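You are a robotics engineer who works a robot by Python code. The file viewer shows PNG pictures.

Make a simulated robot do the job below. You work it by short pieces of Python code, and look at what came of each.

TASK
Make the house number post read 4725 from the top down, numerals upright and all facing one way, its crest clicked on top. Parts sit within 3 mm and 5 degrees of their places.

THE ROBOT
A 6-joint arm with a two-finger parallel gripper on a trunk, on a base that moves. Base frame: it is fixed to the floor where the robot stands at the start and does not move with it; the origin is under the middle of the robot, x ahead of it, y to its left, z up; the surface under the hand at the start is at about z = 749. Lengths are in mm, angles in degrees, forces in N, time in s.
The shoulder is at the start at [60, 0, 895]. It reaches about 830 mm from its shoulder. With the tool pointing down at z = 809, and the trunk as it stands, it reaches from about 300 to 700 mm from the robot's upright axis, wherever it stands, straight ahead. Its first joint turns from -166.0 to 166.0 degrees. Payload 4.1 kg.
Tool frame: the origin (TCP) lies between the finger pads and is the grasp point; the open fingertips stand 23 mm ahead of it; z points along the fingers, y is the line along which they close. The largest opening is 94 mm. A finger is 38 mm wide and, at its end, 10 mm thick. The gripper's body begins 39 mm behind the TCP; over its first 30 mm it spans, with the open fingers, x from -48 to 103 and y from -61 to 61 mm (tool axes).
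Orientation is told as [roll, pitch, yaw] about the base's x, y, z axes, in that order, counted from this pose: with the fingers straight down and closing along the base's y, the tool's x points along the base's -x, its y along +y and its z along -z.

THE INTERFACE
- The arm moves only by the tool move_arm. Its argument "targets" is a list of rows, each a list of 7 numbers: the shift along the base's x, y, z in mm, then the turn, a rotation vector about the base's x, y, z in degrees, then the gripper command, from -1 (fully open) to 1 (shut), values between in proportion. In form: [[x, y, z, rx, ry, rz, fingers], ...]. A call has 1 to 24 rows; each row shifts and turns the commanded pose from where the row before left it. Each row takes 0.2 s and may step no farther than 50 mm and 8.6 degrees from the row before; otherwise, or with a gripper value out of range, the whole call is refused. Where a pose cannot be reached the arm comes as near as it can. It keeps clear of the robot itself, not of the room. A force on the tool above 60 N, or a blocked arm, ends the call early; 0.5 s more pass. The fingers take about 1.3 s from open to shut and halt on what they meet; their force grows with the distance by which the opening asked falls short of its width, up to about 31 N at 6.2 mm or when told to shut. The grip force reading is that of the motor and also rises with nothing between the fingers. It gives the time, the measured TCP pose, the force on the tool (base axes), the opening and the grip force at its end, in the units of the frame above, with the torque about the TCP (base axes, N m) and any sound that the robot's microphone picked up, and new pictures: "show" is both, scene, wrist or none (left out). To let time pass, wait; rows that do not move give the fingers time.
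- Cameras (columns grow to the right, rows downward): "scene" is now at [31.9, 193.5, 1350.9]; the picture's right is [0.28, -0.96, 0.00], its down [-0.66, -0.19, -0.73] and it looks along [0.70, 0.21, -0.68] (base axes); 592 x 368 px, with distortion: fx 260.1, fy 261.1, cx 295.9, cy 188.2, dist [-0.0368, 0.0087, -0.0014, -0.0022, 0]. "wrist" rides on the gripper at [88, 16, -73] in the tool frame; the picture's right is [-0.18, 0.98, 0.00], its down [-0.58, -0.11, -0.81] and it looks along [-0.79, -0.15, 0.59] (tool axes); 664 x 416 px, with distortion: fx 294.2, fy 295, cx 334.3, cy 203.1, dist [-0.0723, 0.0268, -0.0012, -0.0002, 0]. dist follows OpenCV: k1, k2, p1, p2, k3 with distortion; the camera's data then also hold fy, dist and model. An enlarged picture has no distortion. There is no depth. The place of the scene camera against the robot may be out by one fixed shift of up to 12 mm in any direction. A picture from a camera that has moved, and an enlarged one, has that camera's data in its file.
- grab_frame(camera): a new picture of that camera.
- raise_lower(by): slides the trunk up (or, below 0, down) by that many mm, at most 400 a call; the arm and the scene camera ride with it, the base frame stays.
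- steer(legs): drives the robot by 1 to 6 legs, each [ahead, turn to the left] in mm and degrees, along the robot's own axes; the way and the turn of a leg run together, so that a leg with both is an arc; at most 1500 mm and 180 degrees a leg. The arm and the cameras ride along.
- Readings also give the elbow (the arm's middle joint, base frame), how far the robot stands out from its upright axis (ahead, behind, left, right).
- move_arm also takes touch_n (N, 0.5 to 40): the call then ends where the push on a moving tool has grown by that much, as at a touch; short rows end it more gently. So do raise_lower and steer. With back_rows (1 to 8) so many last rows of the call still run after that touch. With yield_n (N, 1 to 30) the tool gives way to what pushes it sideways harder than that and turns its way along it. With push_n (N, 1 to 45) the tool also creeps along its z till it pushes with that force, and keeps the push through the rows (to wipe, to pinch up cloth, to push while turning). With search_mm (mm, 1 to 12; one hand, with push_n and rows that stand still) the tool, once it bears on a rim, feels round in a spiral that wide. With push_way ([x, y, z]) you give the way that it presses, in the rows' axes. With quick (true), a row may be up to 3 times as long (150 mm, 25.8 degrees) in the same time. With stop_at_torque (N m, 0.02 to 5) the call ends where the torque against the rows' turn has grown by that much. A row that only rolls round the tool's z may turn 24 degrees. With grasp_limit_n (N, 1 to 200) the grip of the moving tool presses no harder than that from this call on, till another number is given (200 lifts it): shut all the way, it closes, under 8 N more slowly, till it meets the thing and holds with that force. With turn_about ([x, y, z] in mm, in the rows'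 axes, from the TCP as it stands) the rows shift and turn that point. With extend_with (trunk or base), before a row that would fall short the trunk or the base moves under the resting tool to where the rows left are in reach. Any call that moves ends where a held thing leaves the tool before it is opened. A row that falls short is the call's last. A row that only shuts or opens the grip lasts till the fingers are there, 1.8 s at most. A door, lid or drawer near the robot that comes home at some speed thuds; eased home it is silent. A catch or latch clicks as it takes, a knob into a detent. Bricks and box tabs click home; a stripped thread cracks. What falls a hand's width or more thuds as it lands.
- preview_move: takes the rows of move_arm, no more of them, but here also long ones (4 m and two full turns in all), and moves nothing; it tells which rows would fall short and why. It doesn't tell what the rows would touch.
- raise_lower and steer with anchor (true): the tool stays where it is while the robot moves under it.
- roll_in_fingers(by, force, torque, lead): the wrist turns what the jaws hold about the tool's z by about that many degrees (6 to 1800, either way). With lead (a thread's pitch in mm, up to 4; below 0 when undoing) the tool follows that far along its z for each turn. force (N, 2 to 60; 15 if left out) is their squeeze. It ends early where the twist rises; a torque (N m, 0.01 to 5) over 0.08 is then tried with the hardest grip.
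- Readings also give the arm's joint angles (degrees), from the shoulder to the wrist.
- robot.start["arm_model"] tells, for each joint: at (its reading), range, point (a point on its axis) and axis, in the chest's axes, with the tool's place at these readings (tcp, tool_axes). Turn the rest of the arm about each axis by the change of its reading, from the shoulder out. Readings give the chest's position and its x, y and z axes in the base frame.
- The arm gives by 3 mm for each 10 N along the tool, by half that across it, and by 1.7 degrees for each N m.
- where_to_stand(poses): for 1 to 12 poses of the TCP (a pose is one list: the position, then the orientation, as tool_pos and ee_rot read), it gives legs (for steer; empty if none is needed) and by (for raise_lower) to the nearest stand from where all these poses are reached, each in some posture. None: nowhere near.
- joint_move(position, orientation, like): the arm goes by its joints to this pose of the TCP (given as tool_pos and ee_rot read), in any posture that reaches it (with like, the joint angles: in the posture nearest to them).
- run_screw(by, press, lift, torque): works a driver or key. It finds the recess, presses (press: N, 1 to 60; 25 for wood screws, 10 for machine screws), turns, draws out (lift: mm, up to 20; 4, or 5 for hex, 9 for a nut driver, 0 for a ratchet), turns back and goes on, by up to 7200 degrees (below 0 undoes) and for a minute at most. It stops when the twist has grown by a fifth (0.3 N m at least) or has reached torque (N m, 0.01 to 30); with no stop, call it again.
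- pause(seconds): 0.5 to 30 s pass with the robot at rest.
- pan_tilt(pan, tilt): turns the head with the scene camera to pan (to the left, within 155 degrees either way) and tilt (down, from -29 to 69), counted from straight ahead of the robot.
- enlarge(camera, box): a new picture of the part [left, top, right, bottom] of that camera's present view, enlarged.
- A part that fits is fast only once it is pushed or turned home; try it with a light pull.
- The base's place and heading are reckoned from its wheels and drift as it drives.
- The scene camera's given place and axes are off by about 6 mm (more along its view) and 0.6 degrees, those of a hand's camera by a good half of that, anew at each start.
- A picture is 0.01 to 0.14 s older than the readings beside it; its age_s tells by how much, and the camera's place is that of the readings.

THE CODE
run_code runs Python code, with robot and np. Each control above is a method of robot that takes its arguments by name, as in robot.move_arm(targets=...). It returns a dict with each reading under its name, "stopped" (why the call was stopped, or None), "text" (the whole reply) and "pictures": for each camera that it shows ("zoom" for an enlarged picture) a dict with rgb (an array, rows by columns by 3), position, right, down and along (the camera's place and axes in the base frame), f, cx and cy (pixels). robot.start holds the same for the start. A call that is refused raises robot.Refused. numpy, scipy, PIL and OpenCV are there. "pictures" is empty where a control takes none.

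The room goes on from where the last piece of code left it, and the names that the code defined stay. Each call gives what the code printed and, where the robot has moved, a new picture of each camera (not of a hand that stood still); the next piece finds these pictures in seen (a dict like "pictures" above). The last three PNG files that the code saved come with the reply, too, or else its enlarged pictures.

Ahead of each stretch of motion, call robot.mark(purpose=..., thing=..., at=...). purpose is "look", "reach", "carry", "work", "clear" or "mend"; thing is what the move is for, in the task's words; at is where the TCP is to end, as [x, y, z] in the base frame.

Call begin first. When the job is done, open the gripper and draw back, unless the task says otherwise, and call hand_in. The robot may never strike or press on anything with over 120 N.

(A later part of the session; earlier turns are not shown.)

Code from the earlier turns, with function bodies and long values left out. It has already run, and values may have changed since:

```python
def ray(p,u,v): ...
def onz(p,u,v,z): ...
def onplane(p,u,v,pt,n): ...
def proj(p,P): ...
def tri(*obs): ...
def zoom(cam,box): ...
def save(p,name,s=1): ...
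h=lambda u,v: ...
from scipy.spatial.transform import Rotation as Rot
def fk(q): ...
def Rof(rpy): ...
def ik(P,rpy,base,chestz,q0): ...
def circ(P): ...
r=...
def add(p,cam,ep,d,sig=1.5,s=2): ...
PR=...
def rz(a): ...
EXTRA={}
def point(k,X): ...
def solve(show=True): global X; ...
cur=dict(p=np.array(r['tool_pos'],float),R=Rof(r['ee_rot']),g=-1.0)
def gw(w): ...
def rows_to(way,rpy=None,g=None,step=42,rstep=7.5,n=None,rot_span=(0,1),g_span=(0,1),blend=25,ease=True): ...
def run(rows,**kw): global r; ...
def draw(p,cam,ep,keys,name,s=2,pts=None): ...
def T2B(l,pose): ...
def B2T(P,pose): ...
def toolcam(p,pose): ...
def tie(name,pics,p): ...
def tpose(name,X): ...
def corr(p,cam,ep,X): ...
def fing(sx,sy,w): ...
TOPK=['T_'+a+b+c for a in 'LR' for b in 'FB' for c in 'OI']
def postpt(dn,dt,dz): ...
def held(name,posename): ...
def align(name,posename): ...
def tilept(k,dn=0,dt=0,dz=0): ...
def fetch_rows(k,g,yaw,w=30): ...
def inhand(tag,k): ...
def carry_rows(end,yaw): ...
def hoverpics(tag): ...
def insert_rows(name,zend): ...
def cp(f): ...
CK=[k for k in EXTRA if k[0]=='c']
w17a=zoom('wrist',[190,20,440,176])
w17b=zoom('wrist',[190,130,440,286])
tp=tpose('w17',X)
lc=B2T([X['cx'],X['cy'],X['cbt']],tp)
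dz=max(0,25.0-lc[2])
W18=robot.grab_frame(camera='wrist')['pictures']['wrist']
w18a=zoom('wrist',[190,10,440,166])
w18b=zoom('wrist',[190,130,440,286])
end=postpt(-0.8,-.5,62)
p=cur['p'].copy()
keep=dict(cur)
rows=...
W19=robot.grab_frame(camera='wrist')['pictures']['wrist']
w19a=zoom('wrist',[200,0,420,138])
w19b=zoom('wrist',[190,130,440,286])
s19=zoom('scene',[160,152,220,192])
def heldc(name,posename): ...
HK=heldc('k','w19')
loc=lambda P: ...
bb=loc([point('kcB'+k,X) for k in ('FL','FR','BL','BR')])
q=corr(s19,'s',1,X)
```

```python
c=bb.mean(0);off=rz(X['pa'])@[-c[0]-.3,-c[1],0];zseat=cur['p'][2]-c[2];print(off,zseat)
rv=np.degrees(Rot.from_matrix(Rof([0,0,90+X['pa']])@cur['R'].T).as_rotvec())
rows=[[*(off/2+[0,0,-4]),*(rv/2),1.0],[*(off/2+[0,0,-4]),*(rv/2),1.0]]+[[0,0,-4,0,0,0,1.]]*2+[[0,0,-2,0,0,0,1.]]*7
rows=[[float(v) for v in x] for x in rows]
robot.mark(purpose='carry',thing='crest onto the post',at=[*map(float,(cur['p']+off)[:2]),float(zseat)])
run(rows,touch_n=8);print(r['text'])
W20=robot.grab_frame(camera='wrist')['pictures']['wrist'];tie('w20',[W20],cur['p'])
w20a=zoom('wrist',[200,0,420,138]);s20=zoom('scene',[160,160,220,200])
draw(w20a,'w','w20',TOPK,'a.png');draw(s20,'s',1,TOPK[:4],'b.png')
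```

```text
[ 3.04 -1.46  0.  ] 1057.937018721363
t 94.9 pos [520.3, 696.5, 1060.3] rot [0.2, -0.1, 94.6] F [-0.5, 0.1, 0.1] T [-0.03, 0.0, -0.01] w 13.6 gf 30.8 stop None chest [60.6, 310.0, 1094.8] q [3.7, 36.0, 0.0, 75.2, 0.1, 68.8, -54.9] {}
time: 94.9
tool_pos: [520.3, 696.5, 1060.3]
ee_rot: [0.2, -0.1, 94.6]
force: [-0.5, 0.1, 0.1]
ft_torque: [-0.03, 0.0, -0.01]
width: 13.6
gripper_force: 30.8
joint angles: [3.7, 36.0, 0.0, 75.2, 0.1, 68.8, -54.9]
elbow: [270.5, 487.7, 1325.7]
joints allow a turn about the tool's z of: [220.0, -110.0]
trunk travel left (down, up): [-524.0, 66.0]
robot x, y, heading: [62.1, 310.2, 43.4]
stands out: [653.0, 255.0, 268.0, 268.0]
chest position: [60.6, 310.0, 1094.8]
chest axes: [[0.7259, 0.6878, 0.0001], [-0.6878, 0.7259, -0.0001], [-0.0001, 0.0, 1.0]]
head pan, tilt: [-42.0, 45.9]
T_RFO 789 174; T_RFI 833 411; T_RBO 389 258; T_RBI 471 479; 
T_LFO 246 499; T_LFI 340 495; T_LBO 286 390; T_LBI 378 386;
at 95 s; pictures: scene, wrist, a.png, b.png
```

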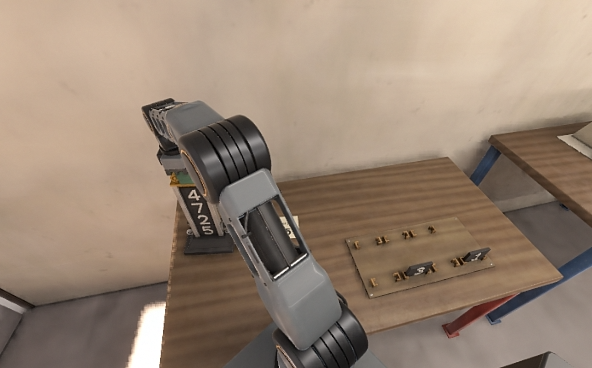

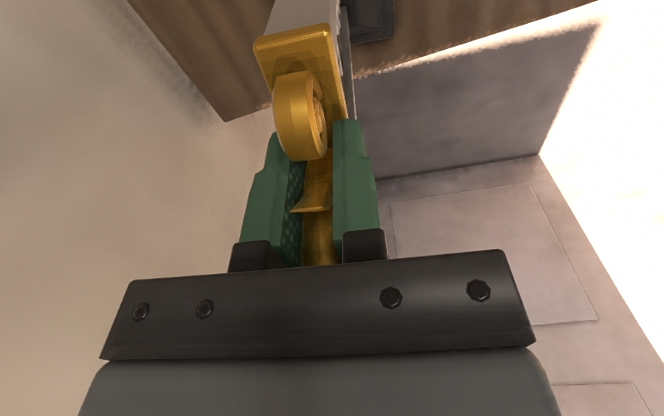

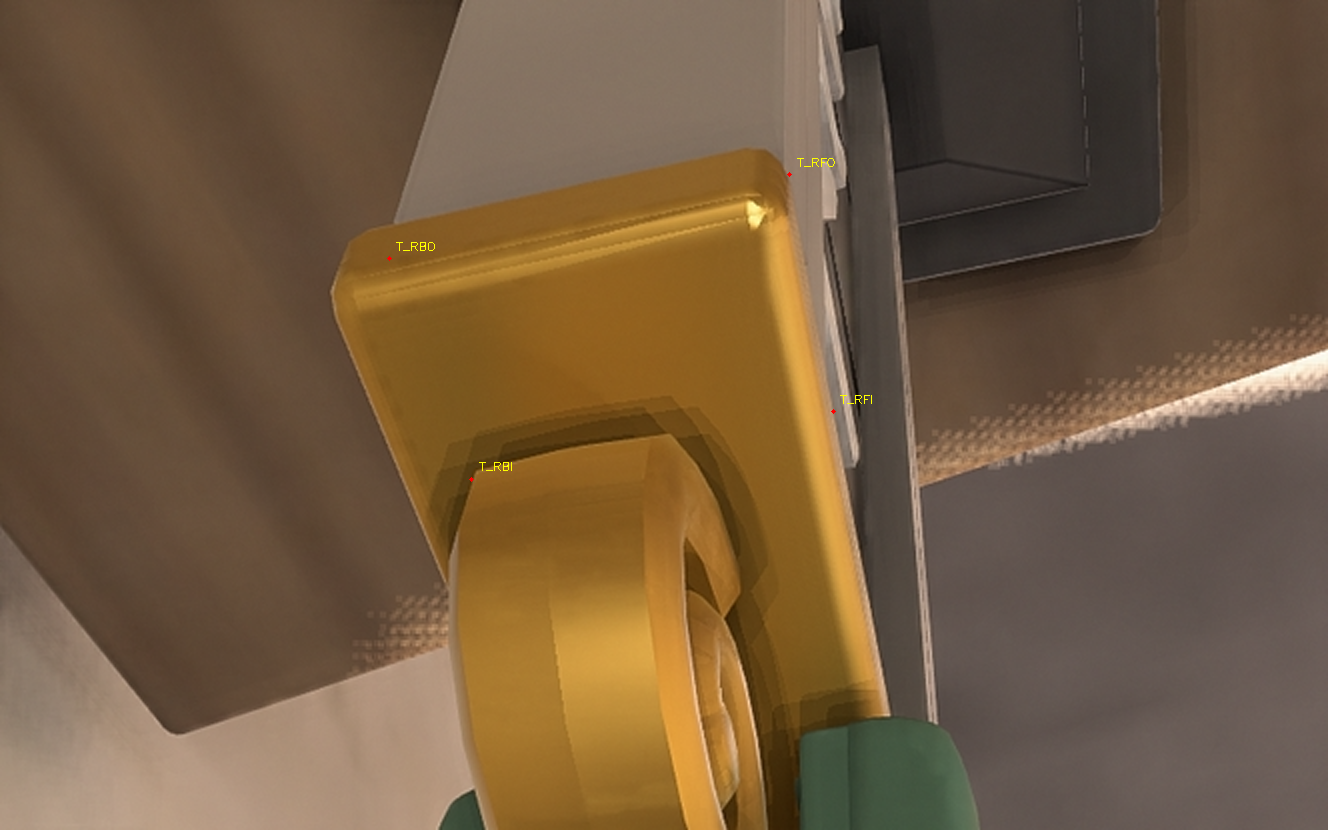

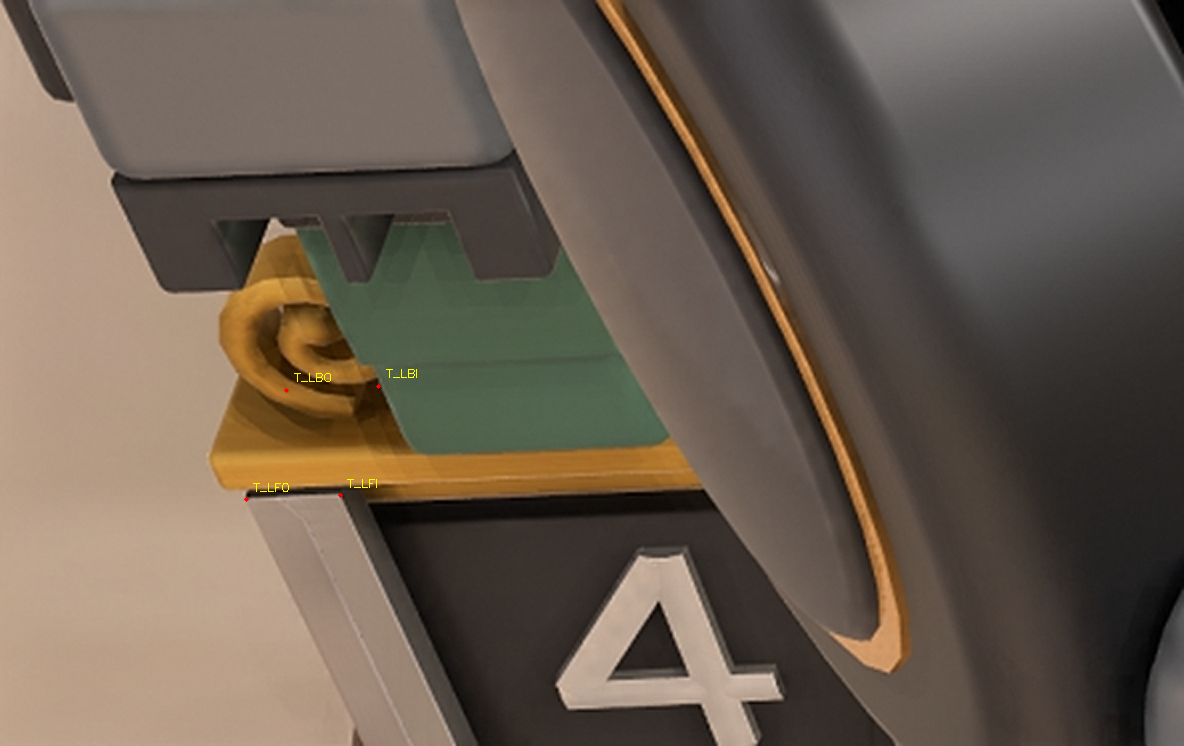

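```python
robot.mark(purpose='work',thing='crest, press until it clicks',at=[519.5,696.3,1057.5])
run([[-.08,0,-1,0,0,0,1.]]*8,touch_n=22);print(r['text'])
s21=zoom('scene',[160,160,220,200]);draw(s21,'s',1,TOPK[:2],'b.png')
```

```text
t 96.6 pos [518.9, 695.7, 1059.6] rot [0.1, 0.0, 94.6] F [-3.0, 1.1, 13.3] T [-0.19, 0.12, 0.02] w 13.6 gf 31.3 stop None chest [61.8, 309.6, 1093.9] q [3.7, 36.2, 0.0, 75.2, -0.1, 68.7, -54.8] {'heard': 'snap'}
time: 96.6
tool_pos: [518.9, 695.7, 1059.6]
ee_rot: [0.1, 0.0, 94.6]
force: [-3.0, 1.1, 13.3]
ft_torque: [-0.19, 0.12, 0.02]
width: 13.6
gripper_force: 31.3
joint angles: [3.7, 36.2, 0.0, 75.2, -0.1, 68.7, -54.8]
elbow: [268.7, 489.4, 1327.9]
joints allow a turn about the tool's z of: [220.0, -110.0]
trunk travel left (down, up): [-524.0, 66.0]
robot x, y, heading: [62.1, 310.2, 43.4]
stands out: [652.0, 255.0, 268.0, 268.0]
chest position: [61.8, 309.6, 1093.9]
chest axes: [[0.7259, 0.6878, 0.0011], [-0.6878, 0.7259, -0.0003], [-0.001, -0.0005, 1.0]]
head pan, tilt: [-42.0, 45.9]
heard: snap
T_LFO 246 499; T_LFI 340 495;
at 97 s; pictures: scene, wrist, b.png
```

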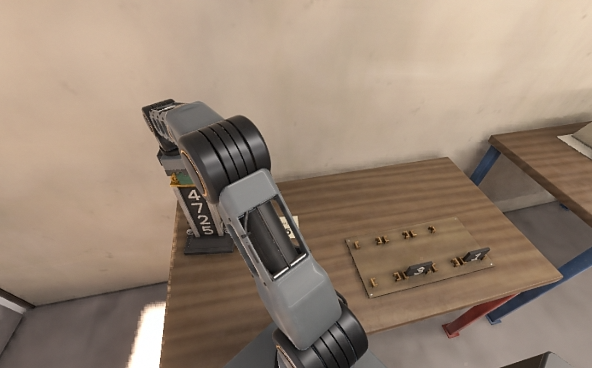

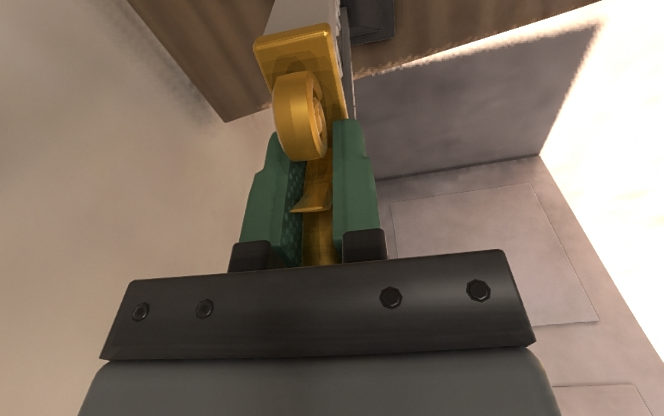

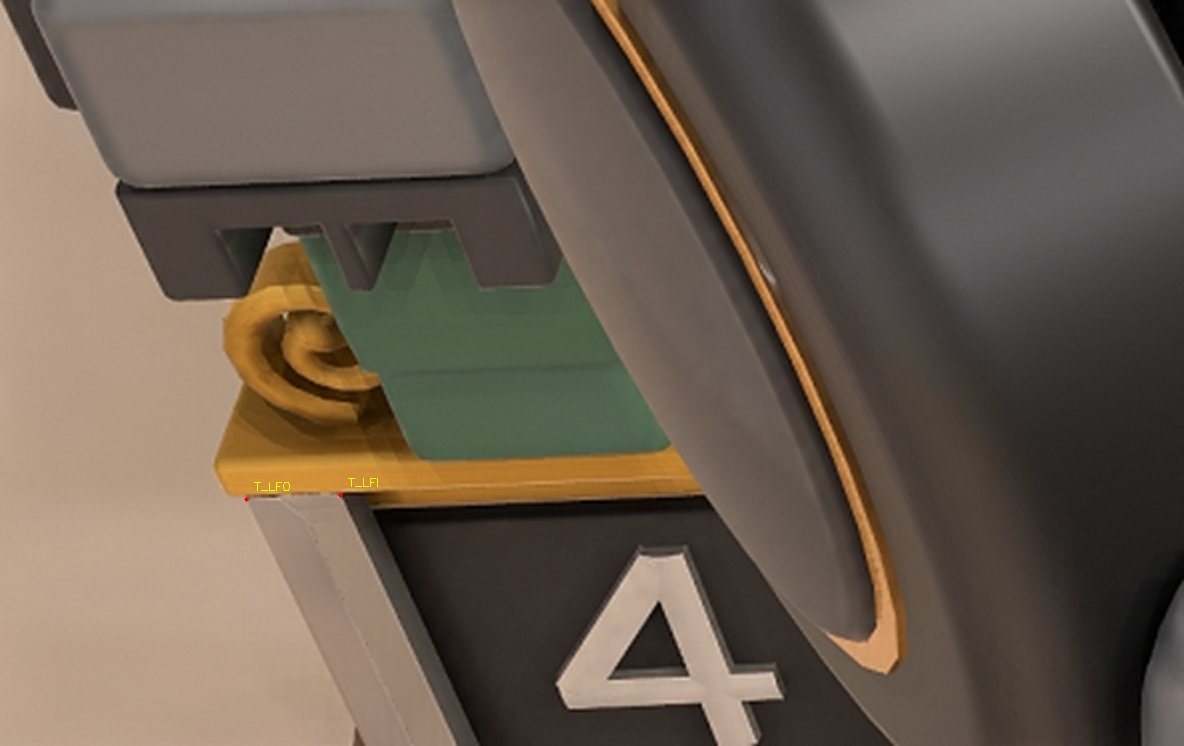

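```python
robot.mark(purpose='work',thing='crest, light pull to check that it holds',at=[519.3,696,1060.5])
run([[0,0,dz,0,0,0,1.] for dz in (3,3,2,1,.7)]+[[0,0,0,0,0,0,1.]]*3);print(r['text'])
s22=zoom('scene',[160,160,220,200]);draw(s22,'s',1,TOPK[:2],'b.png')
```

```text
t 98.3 pos [518.9, 695.8, 1059.6] rot [0.1, 0.0, 94.6] F [-4.2, -2.6, -4.4] T [-0.04, -0.09, 0.0] w 13.6 gf 30.5 stop None chest [61.2, 310.0, 1094.4] q [3.7, 36.0, 0.0, 75.4, -0.1, 68.7, -54.8] {'mean force': [-3.97, -2.57, -3.92]}
time: 98.3
tool_pos: [518.9, 695.8, 1059.6]
ee_rot: [0.1, 0.0, 94.6]
force: [-4.2, -2.6, -4.4]
mean force: [-3.97, -2.57, -3.92]
ft_torque: [-0.04, -0.09, 0.0]
width: 13.6
gripper_force: 30.5
joint angles: [3.7, 36.0, 0.0, 75.4, -0.1, 68.7, -54.8]
elbow: [268.5, 486.8, 1327.1]
joints allow a turn about the tool's z of: [220.0, -110.0]
trunk travel left (down, up): [-524.0, 66.0]
robot x, y, heading: [62.1, 310.2, 43.3]
stands out: [653.0, 255.0, 268.0, 268.0]
chest position: [61.2, 310.0, 1094.4]
chest axes: [[0.726, 0.6877, 0.0002], [-0.6877, 0.726, -0.0001], [-0.0002, -0.0001, 1.0]]
head pan, tilt: [-42.0, 45.9]
T_LFO 245 499; T_LFI 339 495;
at 98 s; pictures: scene, wrist, b.png
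```

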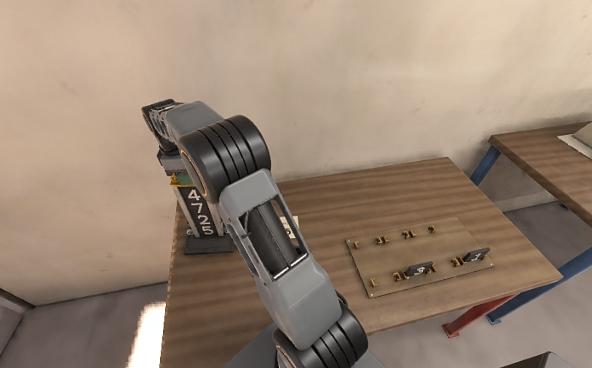

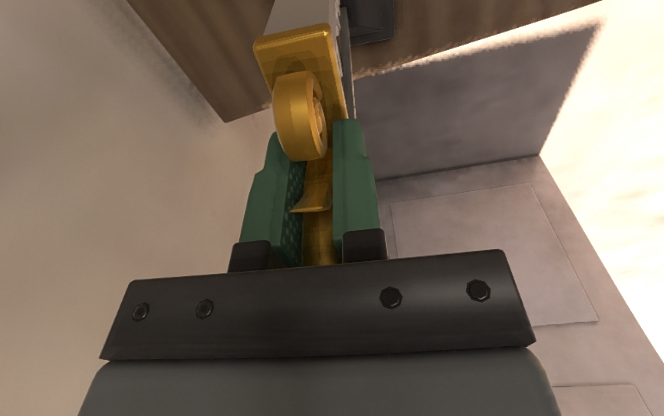

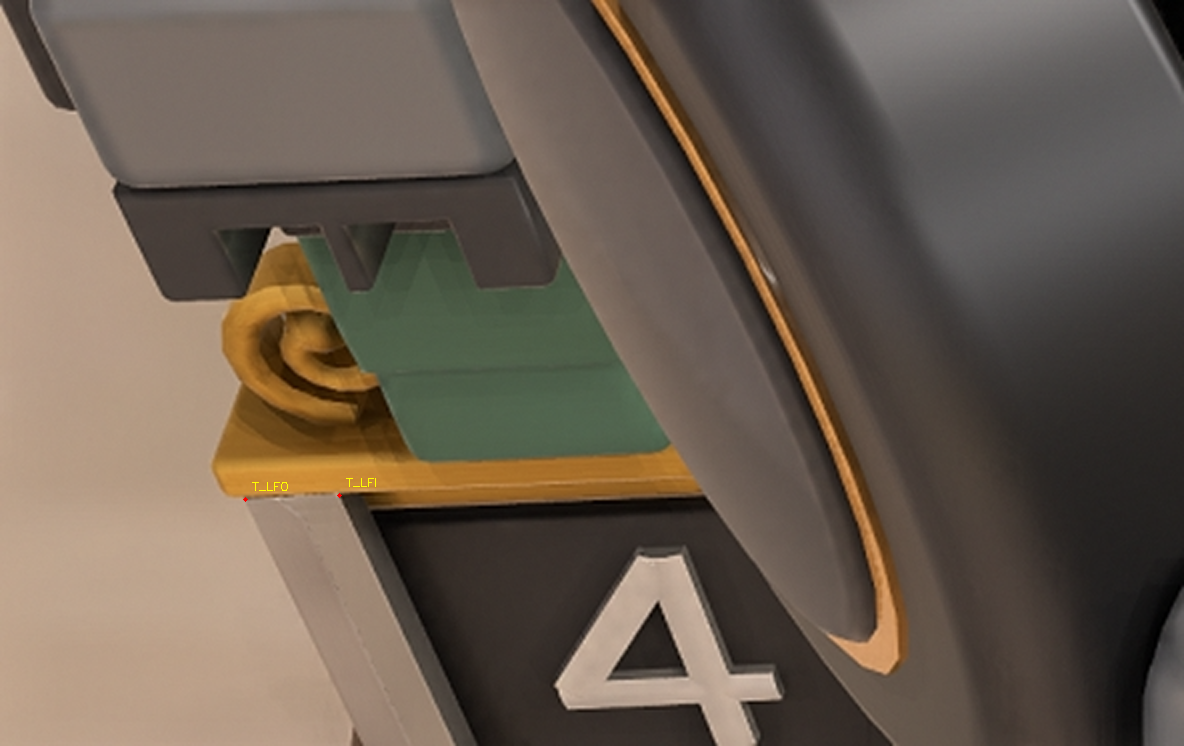

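```python
run([[-.5,-.3,.8,0,0,0,1.],[-.5,-.3,.7,0,0,0,1.]]+[[0,0,0,0,0,0,1.]]*3);print(r['text'])
s23=zoom('scene',[160,160,220,200]);draw(s23,'s',1,TOPK[:2],'b.png')
```

```text
t 99.4 pos [518.9, 695.8, 1059.6] rot [0.1, 0.0, 94.6] F [-1.3, -2.8, -8.1] T [0.06, -0.16, -0.02] w 13.6 gf 31.1 stop None chest [61.7, 310.4, 1094.3] q [3.7, 35.8, 0.0, 75.6, -0.1, 68.6, -54.8] {'mean force': [-1.25, -0.94, -7.53]}
time: 99.4
tool_pos: [518.9, 695.8, 1059.6]
ee_rot: [0.1, 0.0, 94.6]
force: [-1.3, -2.8, -8.1]
mean force: [-1.25, -0.94, -7.53]
ft_torque: [0.06, -0.16, -0.02]
width: 13.6
gripper_force: 31.1
joint angles: [3.7, 35.8, 0.0, 75.6, -0.1, 68.6, -54.8]
elbow: [266.7, 484.8, 1328.2]
joints allow a turn about the tool's z of: [220.0, -110.0]
trunk travel left (down, up): [-524.0, 66.0]
robot x, y, heading: [62.1, 310.2, 43.4]
stands out: [652.0, 255.0, 268.0, 268.0]
chest position: [61.7, 310.4, 1094.3]
chest axes: [[0.7259, 0.6878, -0.0004], [-0.6878, 0.7259, 0.0], [0.0002, 0.0003, 1.0]]
head pan, tilt: [-42.0, 45.9]
T_LFO 245 499; T_LFI 339 495;
at 99 s; pictures: scene, wrist, b.png
```

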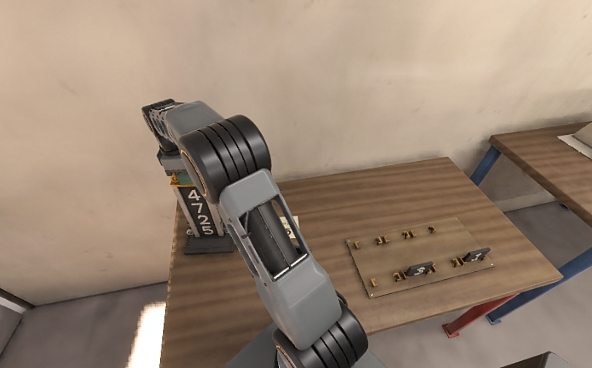

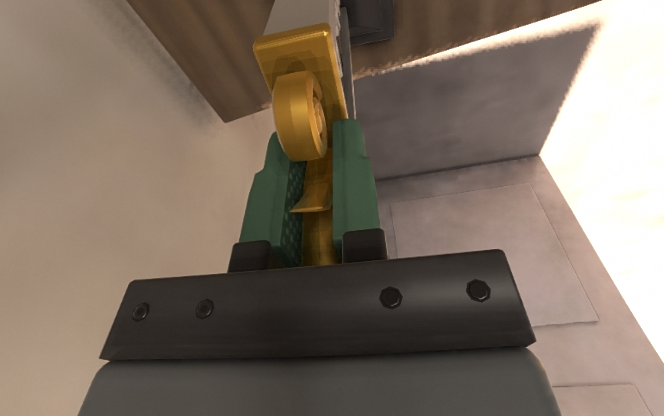

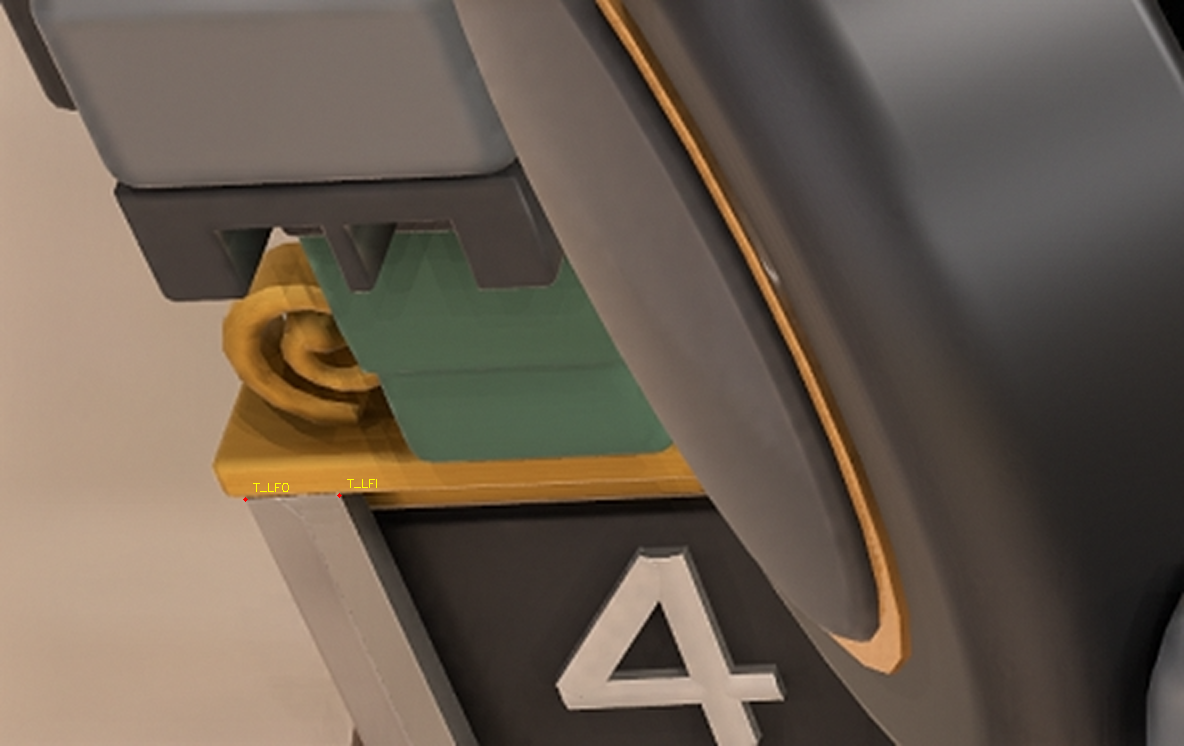

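```python
end=np.array([470,470,1160.])
robot.mark(purpose='clear',thing='crest',at=end.tolist())
p=cur['p'].copy()
rows=[[0,0,-3,0,0,0,1.],[0,0,0,0,0,0,gw(44)]]
cur['g']=gw(44)
rows+=rows_to([p+[0,0,105],end],None,-1.0,step=40,blend=35,g_span=(0,.7))
print((p+np.cumsum(np.array(rows)[:,:3],0)).round(0).tolist())
run(rows);print(r['text'])
s24=zoom('scene',[140,158,265,258])
draw(s24,'s',1,['T_LFO','T_RFO','F_LFO','F_RFO','P_FL','P_FR'],'a.png',pts=[postpt(-4.7,0,X['pfoot']-X['ptop']+k*60) for k in (1,2,3,4)])
s25=zoom('scene',[158,158,222,200]);save(s25,'b.png',2)
```

```text
[[519.0, 696.0, 1057.0], [519.0, 696.0, 1057.0], [519.0, 696.0, 1070.0], [519.0, 696.0, 1099.0], [519.0, 695.0, 1139.0], [513.0, 666.0, 1161.0], [504.0, 628.0, 1160.0], [496.0, 589.0, 1159.0], [487.0, 550.0, 1159.0], [479.0, 511.0, 1158.0], [473.0, 484.0, 1157.0], [470.0, 470.0, 1157.0]]
t 102.8 pos [471.4, 469.4, 1161.7] rot [0.0, -0.2, 94.5] F [0.2, -0.8, 0.1] T [0.01, 0.03, 0.0] w 94.0 gf 0.1 stop None chest [61.4, 310.0, 1094.4] q [25.6, 2.9, 0.0, 104.4, 0.2, 72.6, -76.8] {}
time: 102.8
tool_pos: [471.4, 469.4, 1161.7]
ee_rot: [0.0, -0.2, 94.5]
force: [0.2, -0.8, 0.1]
ft_torque: [0.01, 0.03, 0.0]
width: 94.0
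gripper_force: 0.1
joint angles: [25.6, 2.9, 0.0, 104.4, 0.2, 72.6, -76.8]
elbow: [156.7, 364.7, 1401.7]
joints allow a turn about the tool's z of: [240.0, -90.0]
trunk travel left (down, up): [-524.0, 66.0]
robot x, y, heading: [62.1, 310.2, 43.4]
stands out: [467.0, 255.0, 268.0, 268.0]
chest position: [61.4, 310.0, 1094.4]
chest axes: [[0.7259, 0.6878, 0.0001], [-0.6878, 0.7259, 0.0], [-0.0001, -0.0001, 1.0]]
head pan, tilt: [-42.0, 45.9]
T_LFO 365 214; T_RFO 621 203; F_LFO 545 587; F_RFO 749 577; P_FL 485 676; P_FR 795 658;
at 103 s; pictures: scene, wrist, a.png, b.png
```

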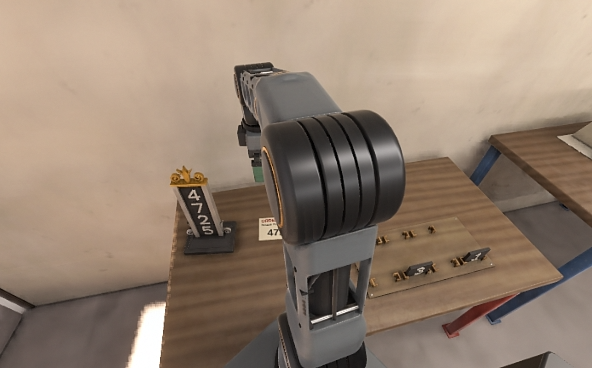

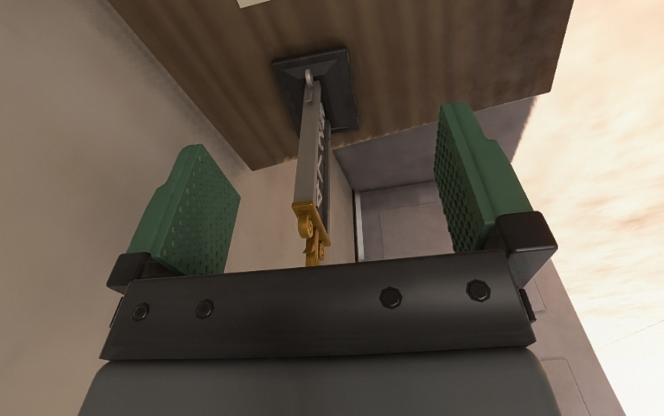

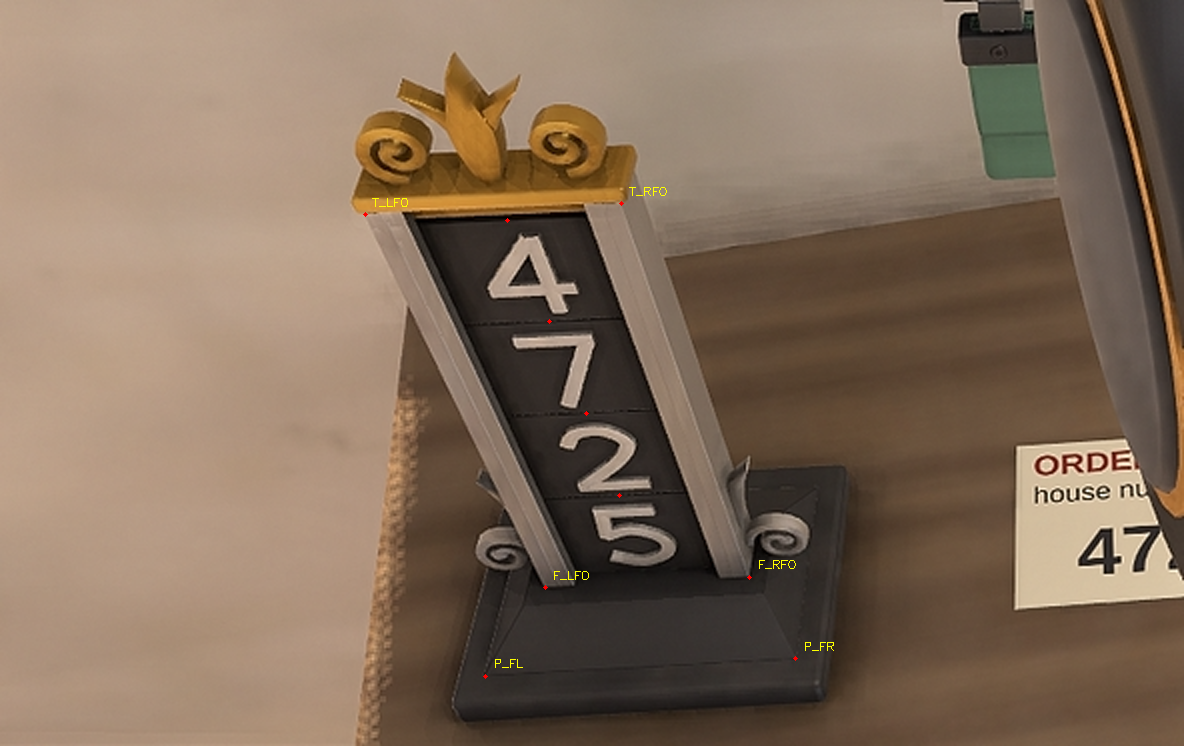

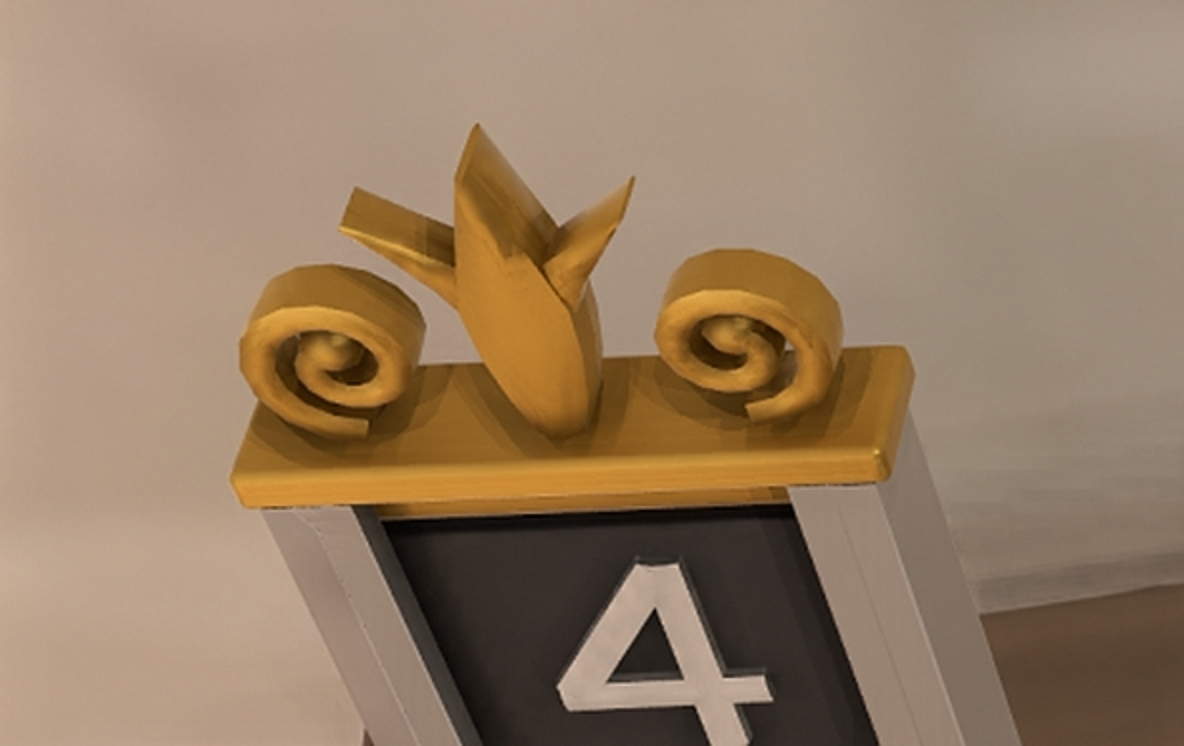

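Request:
hand_in()

```text
Handed in.
```

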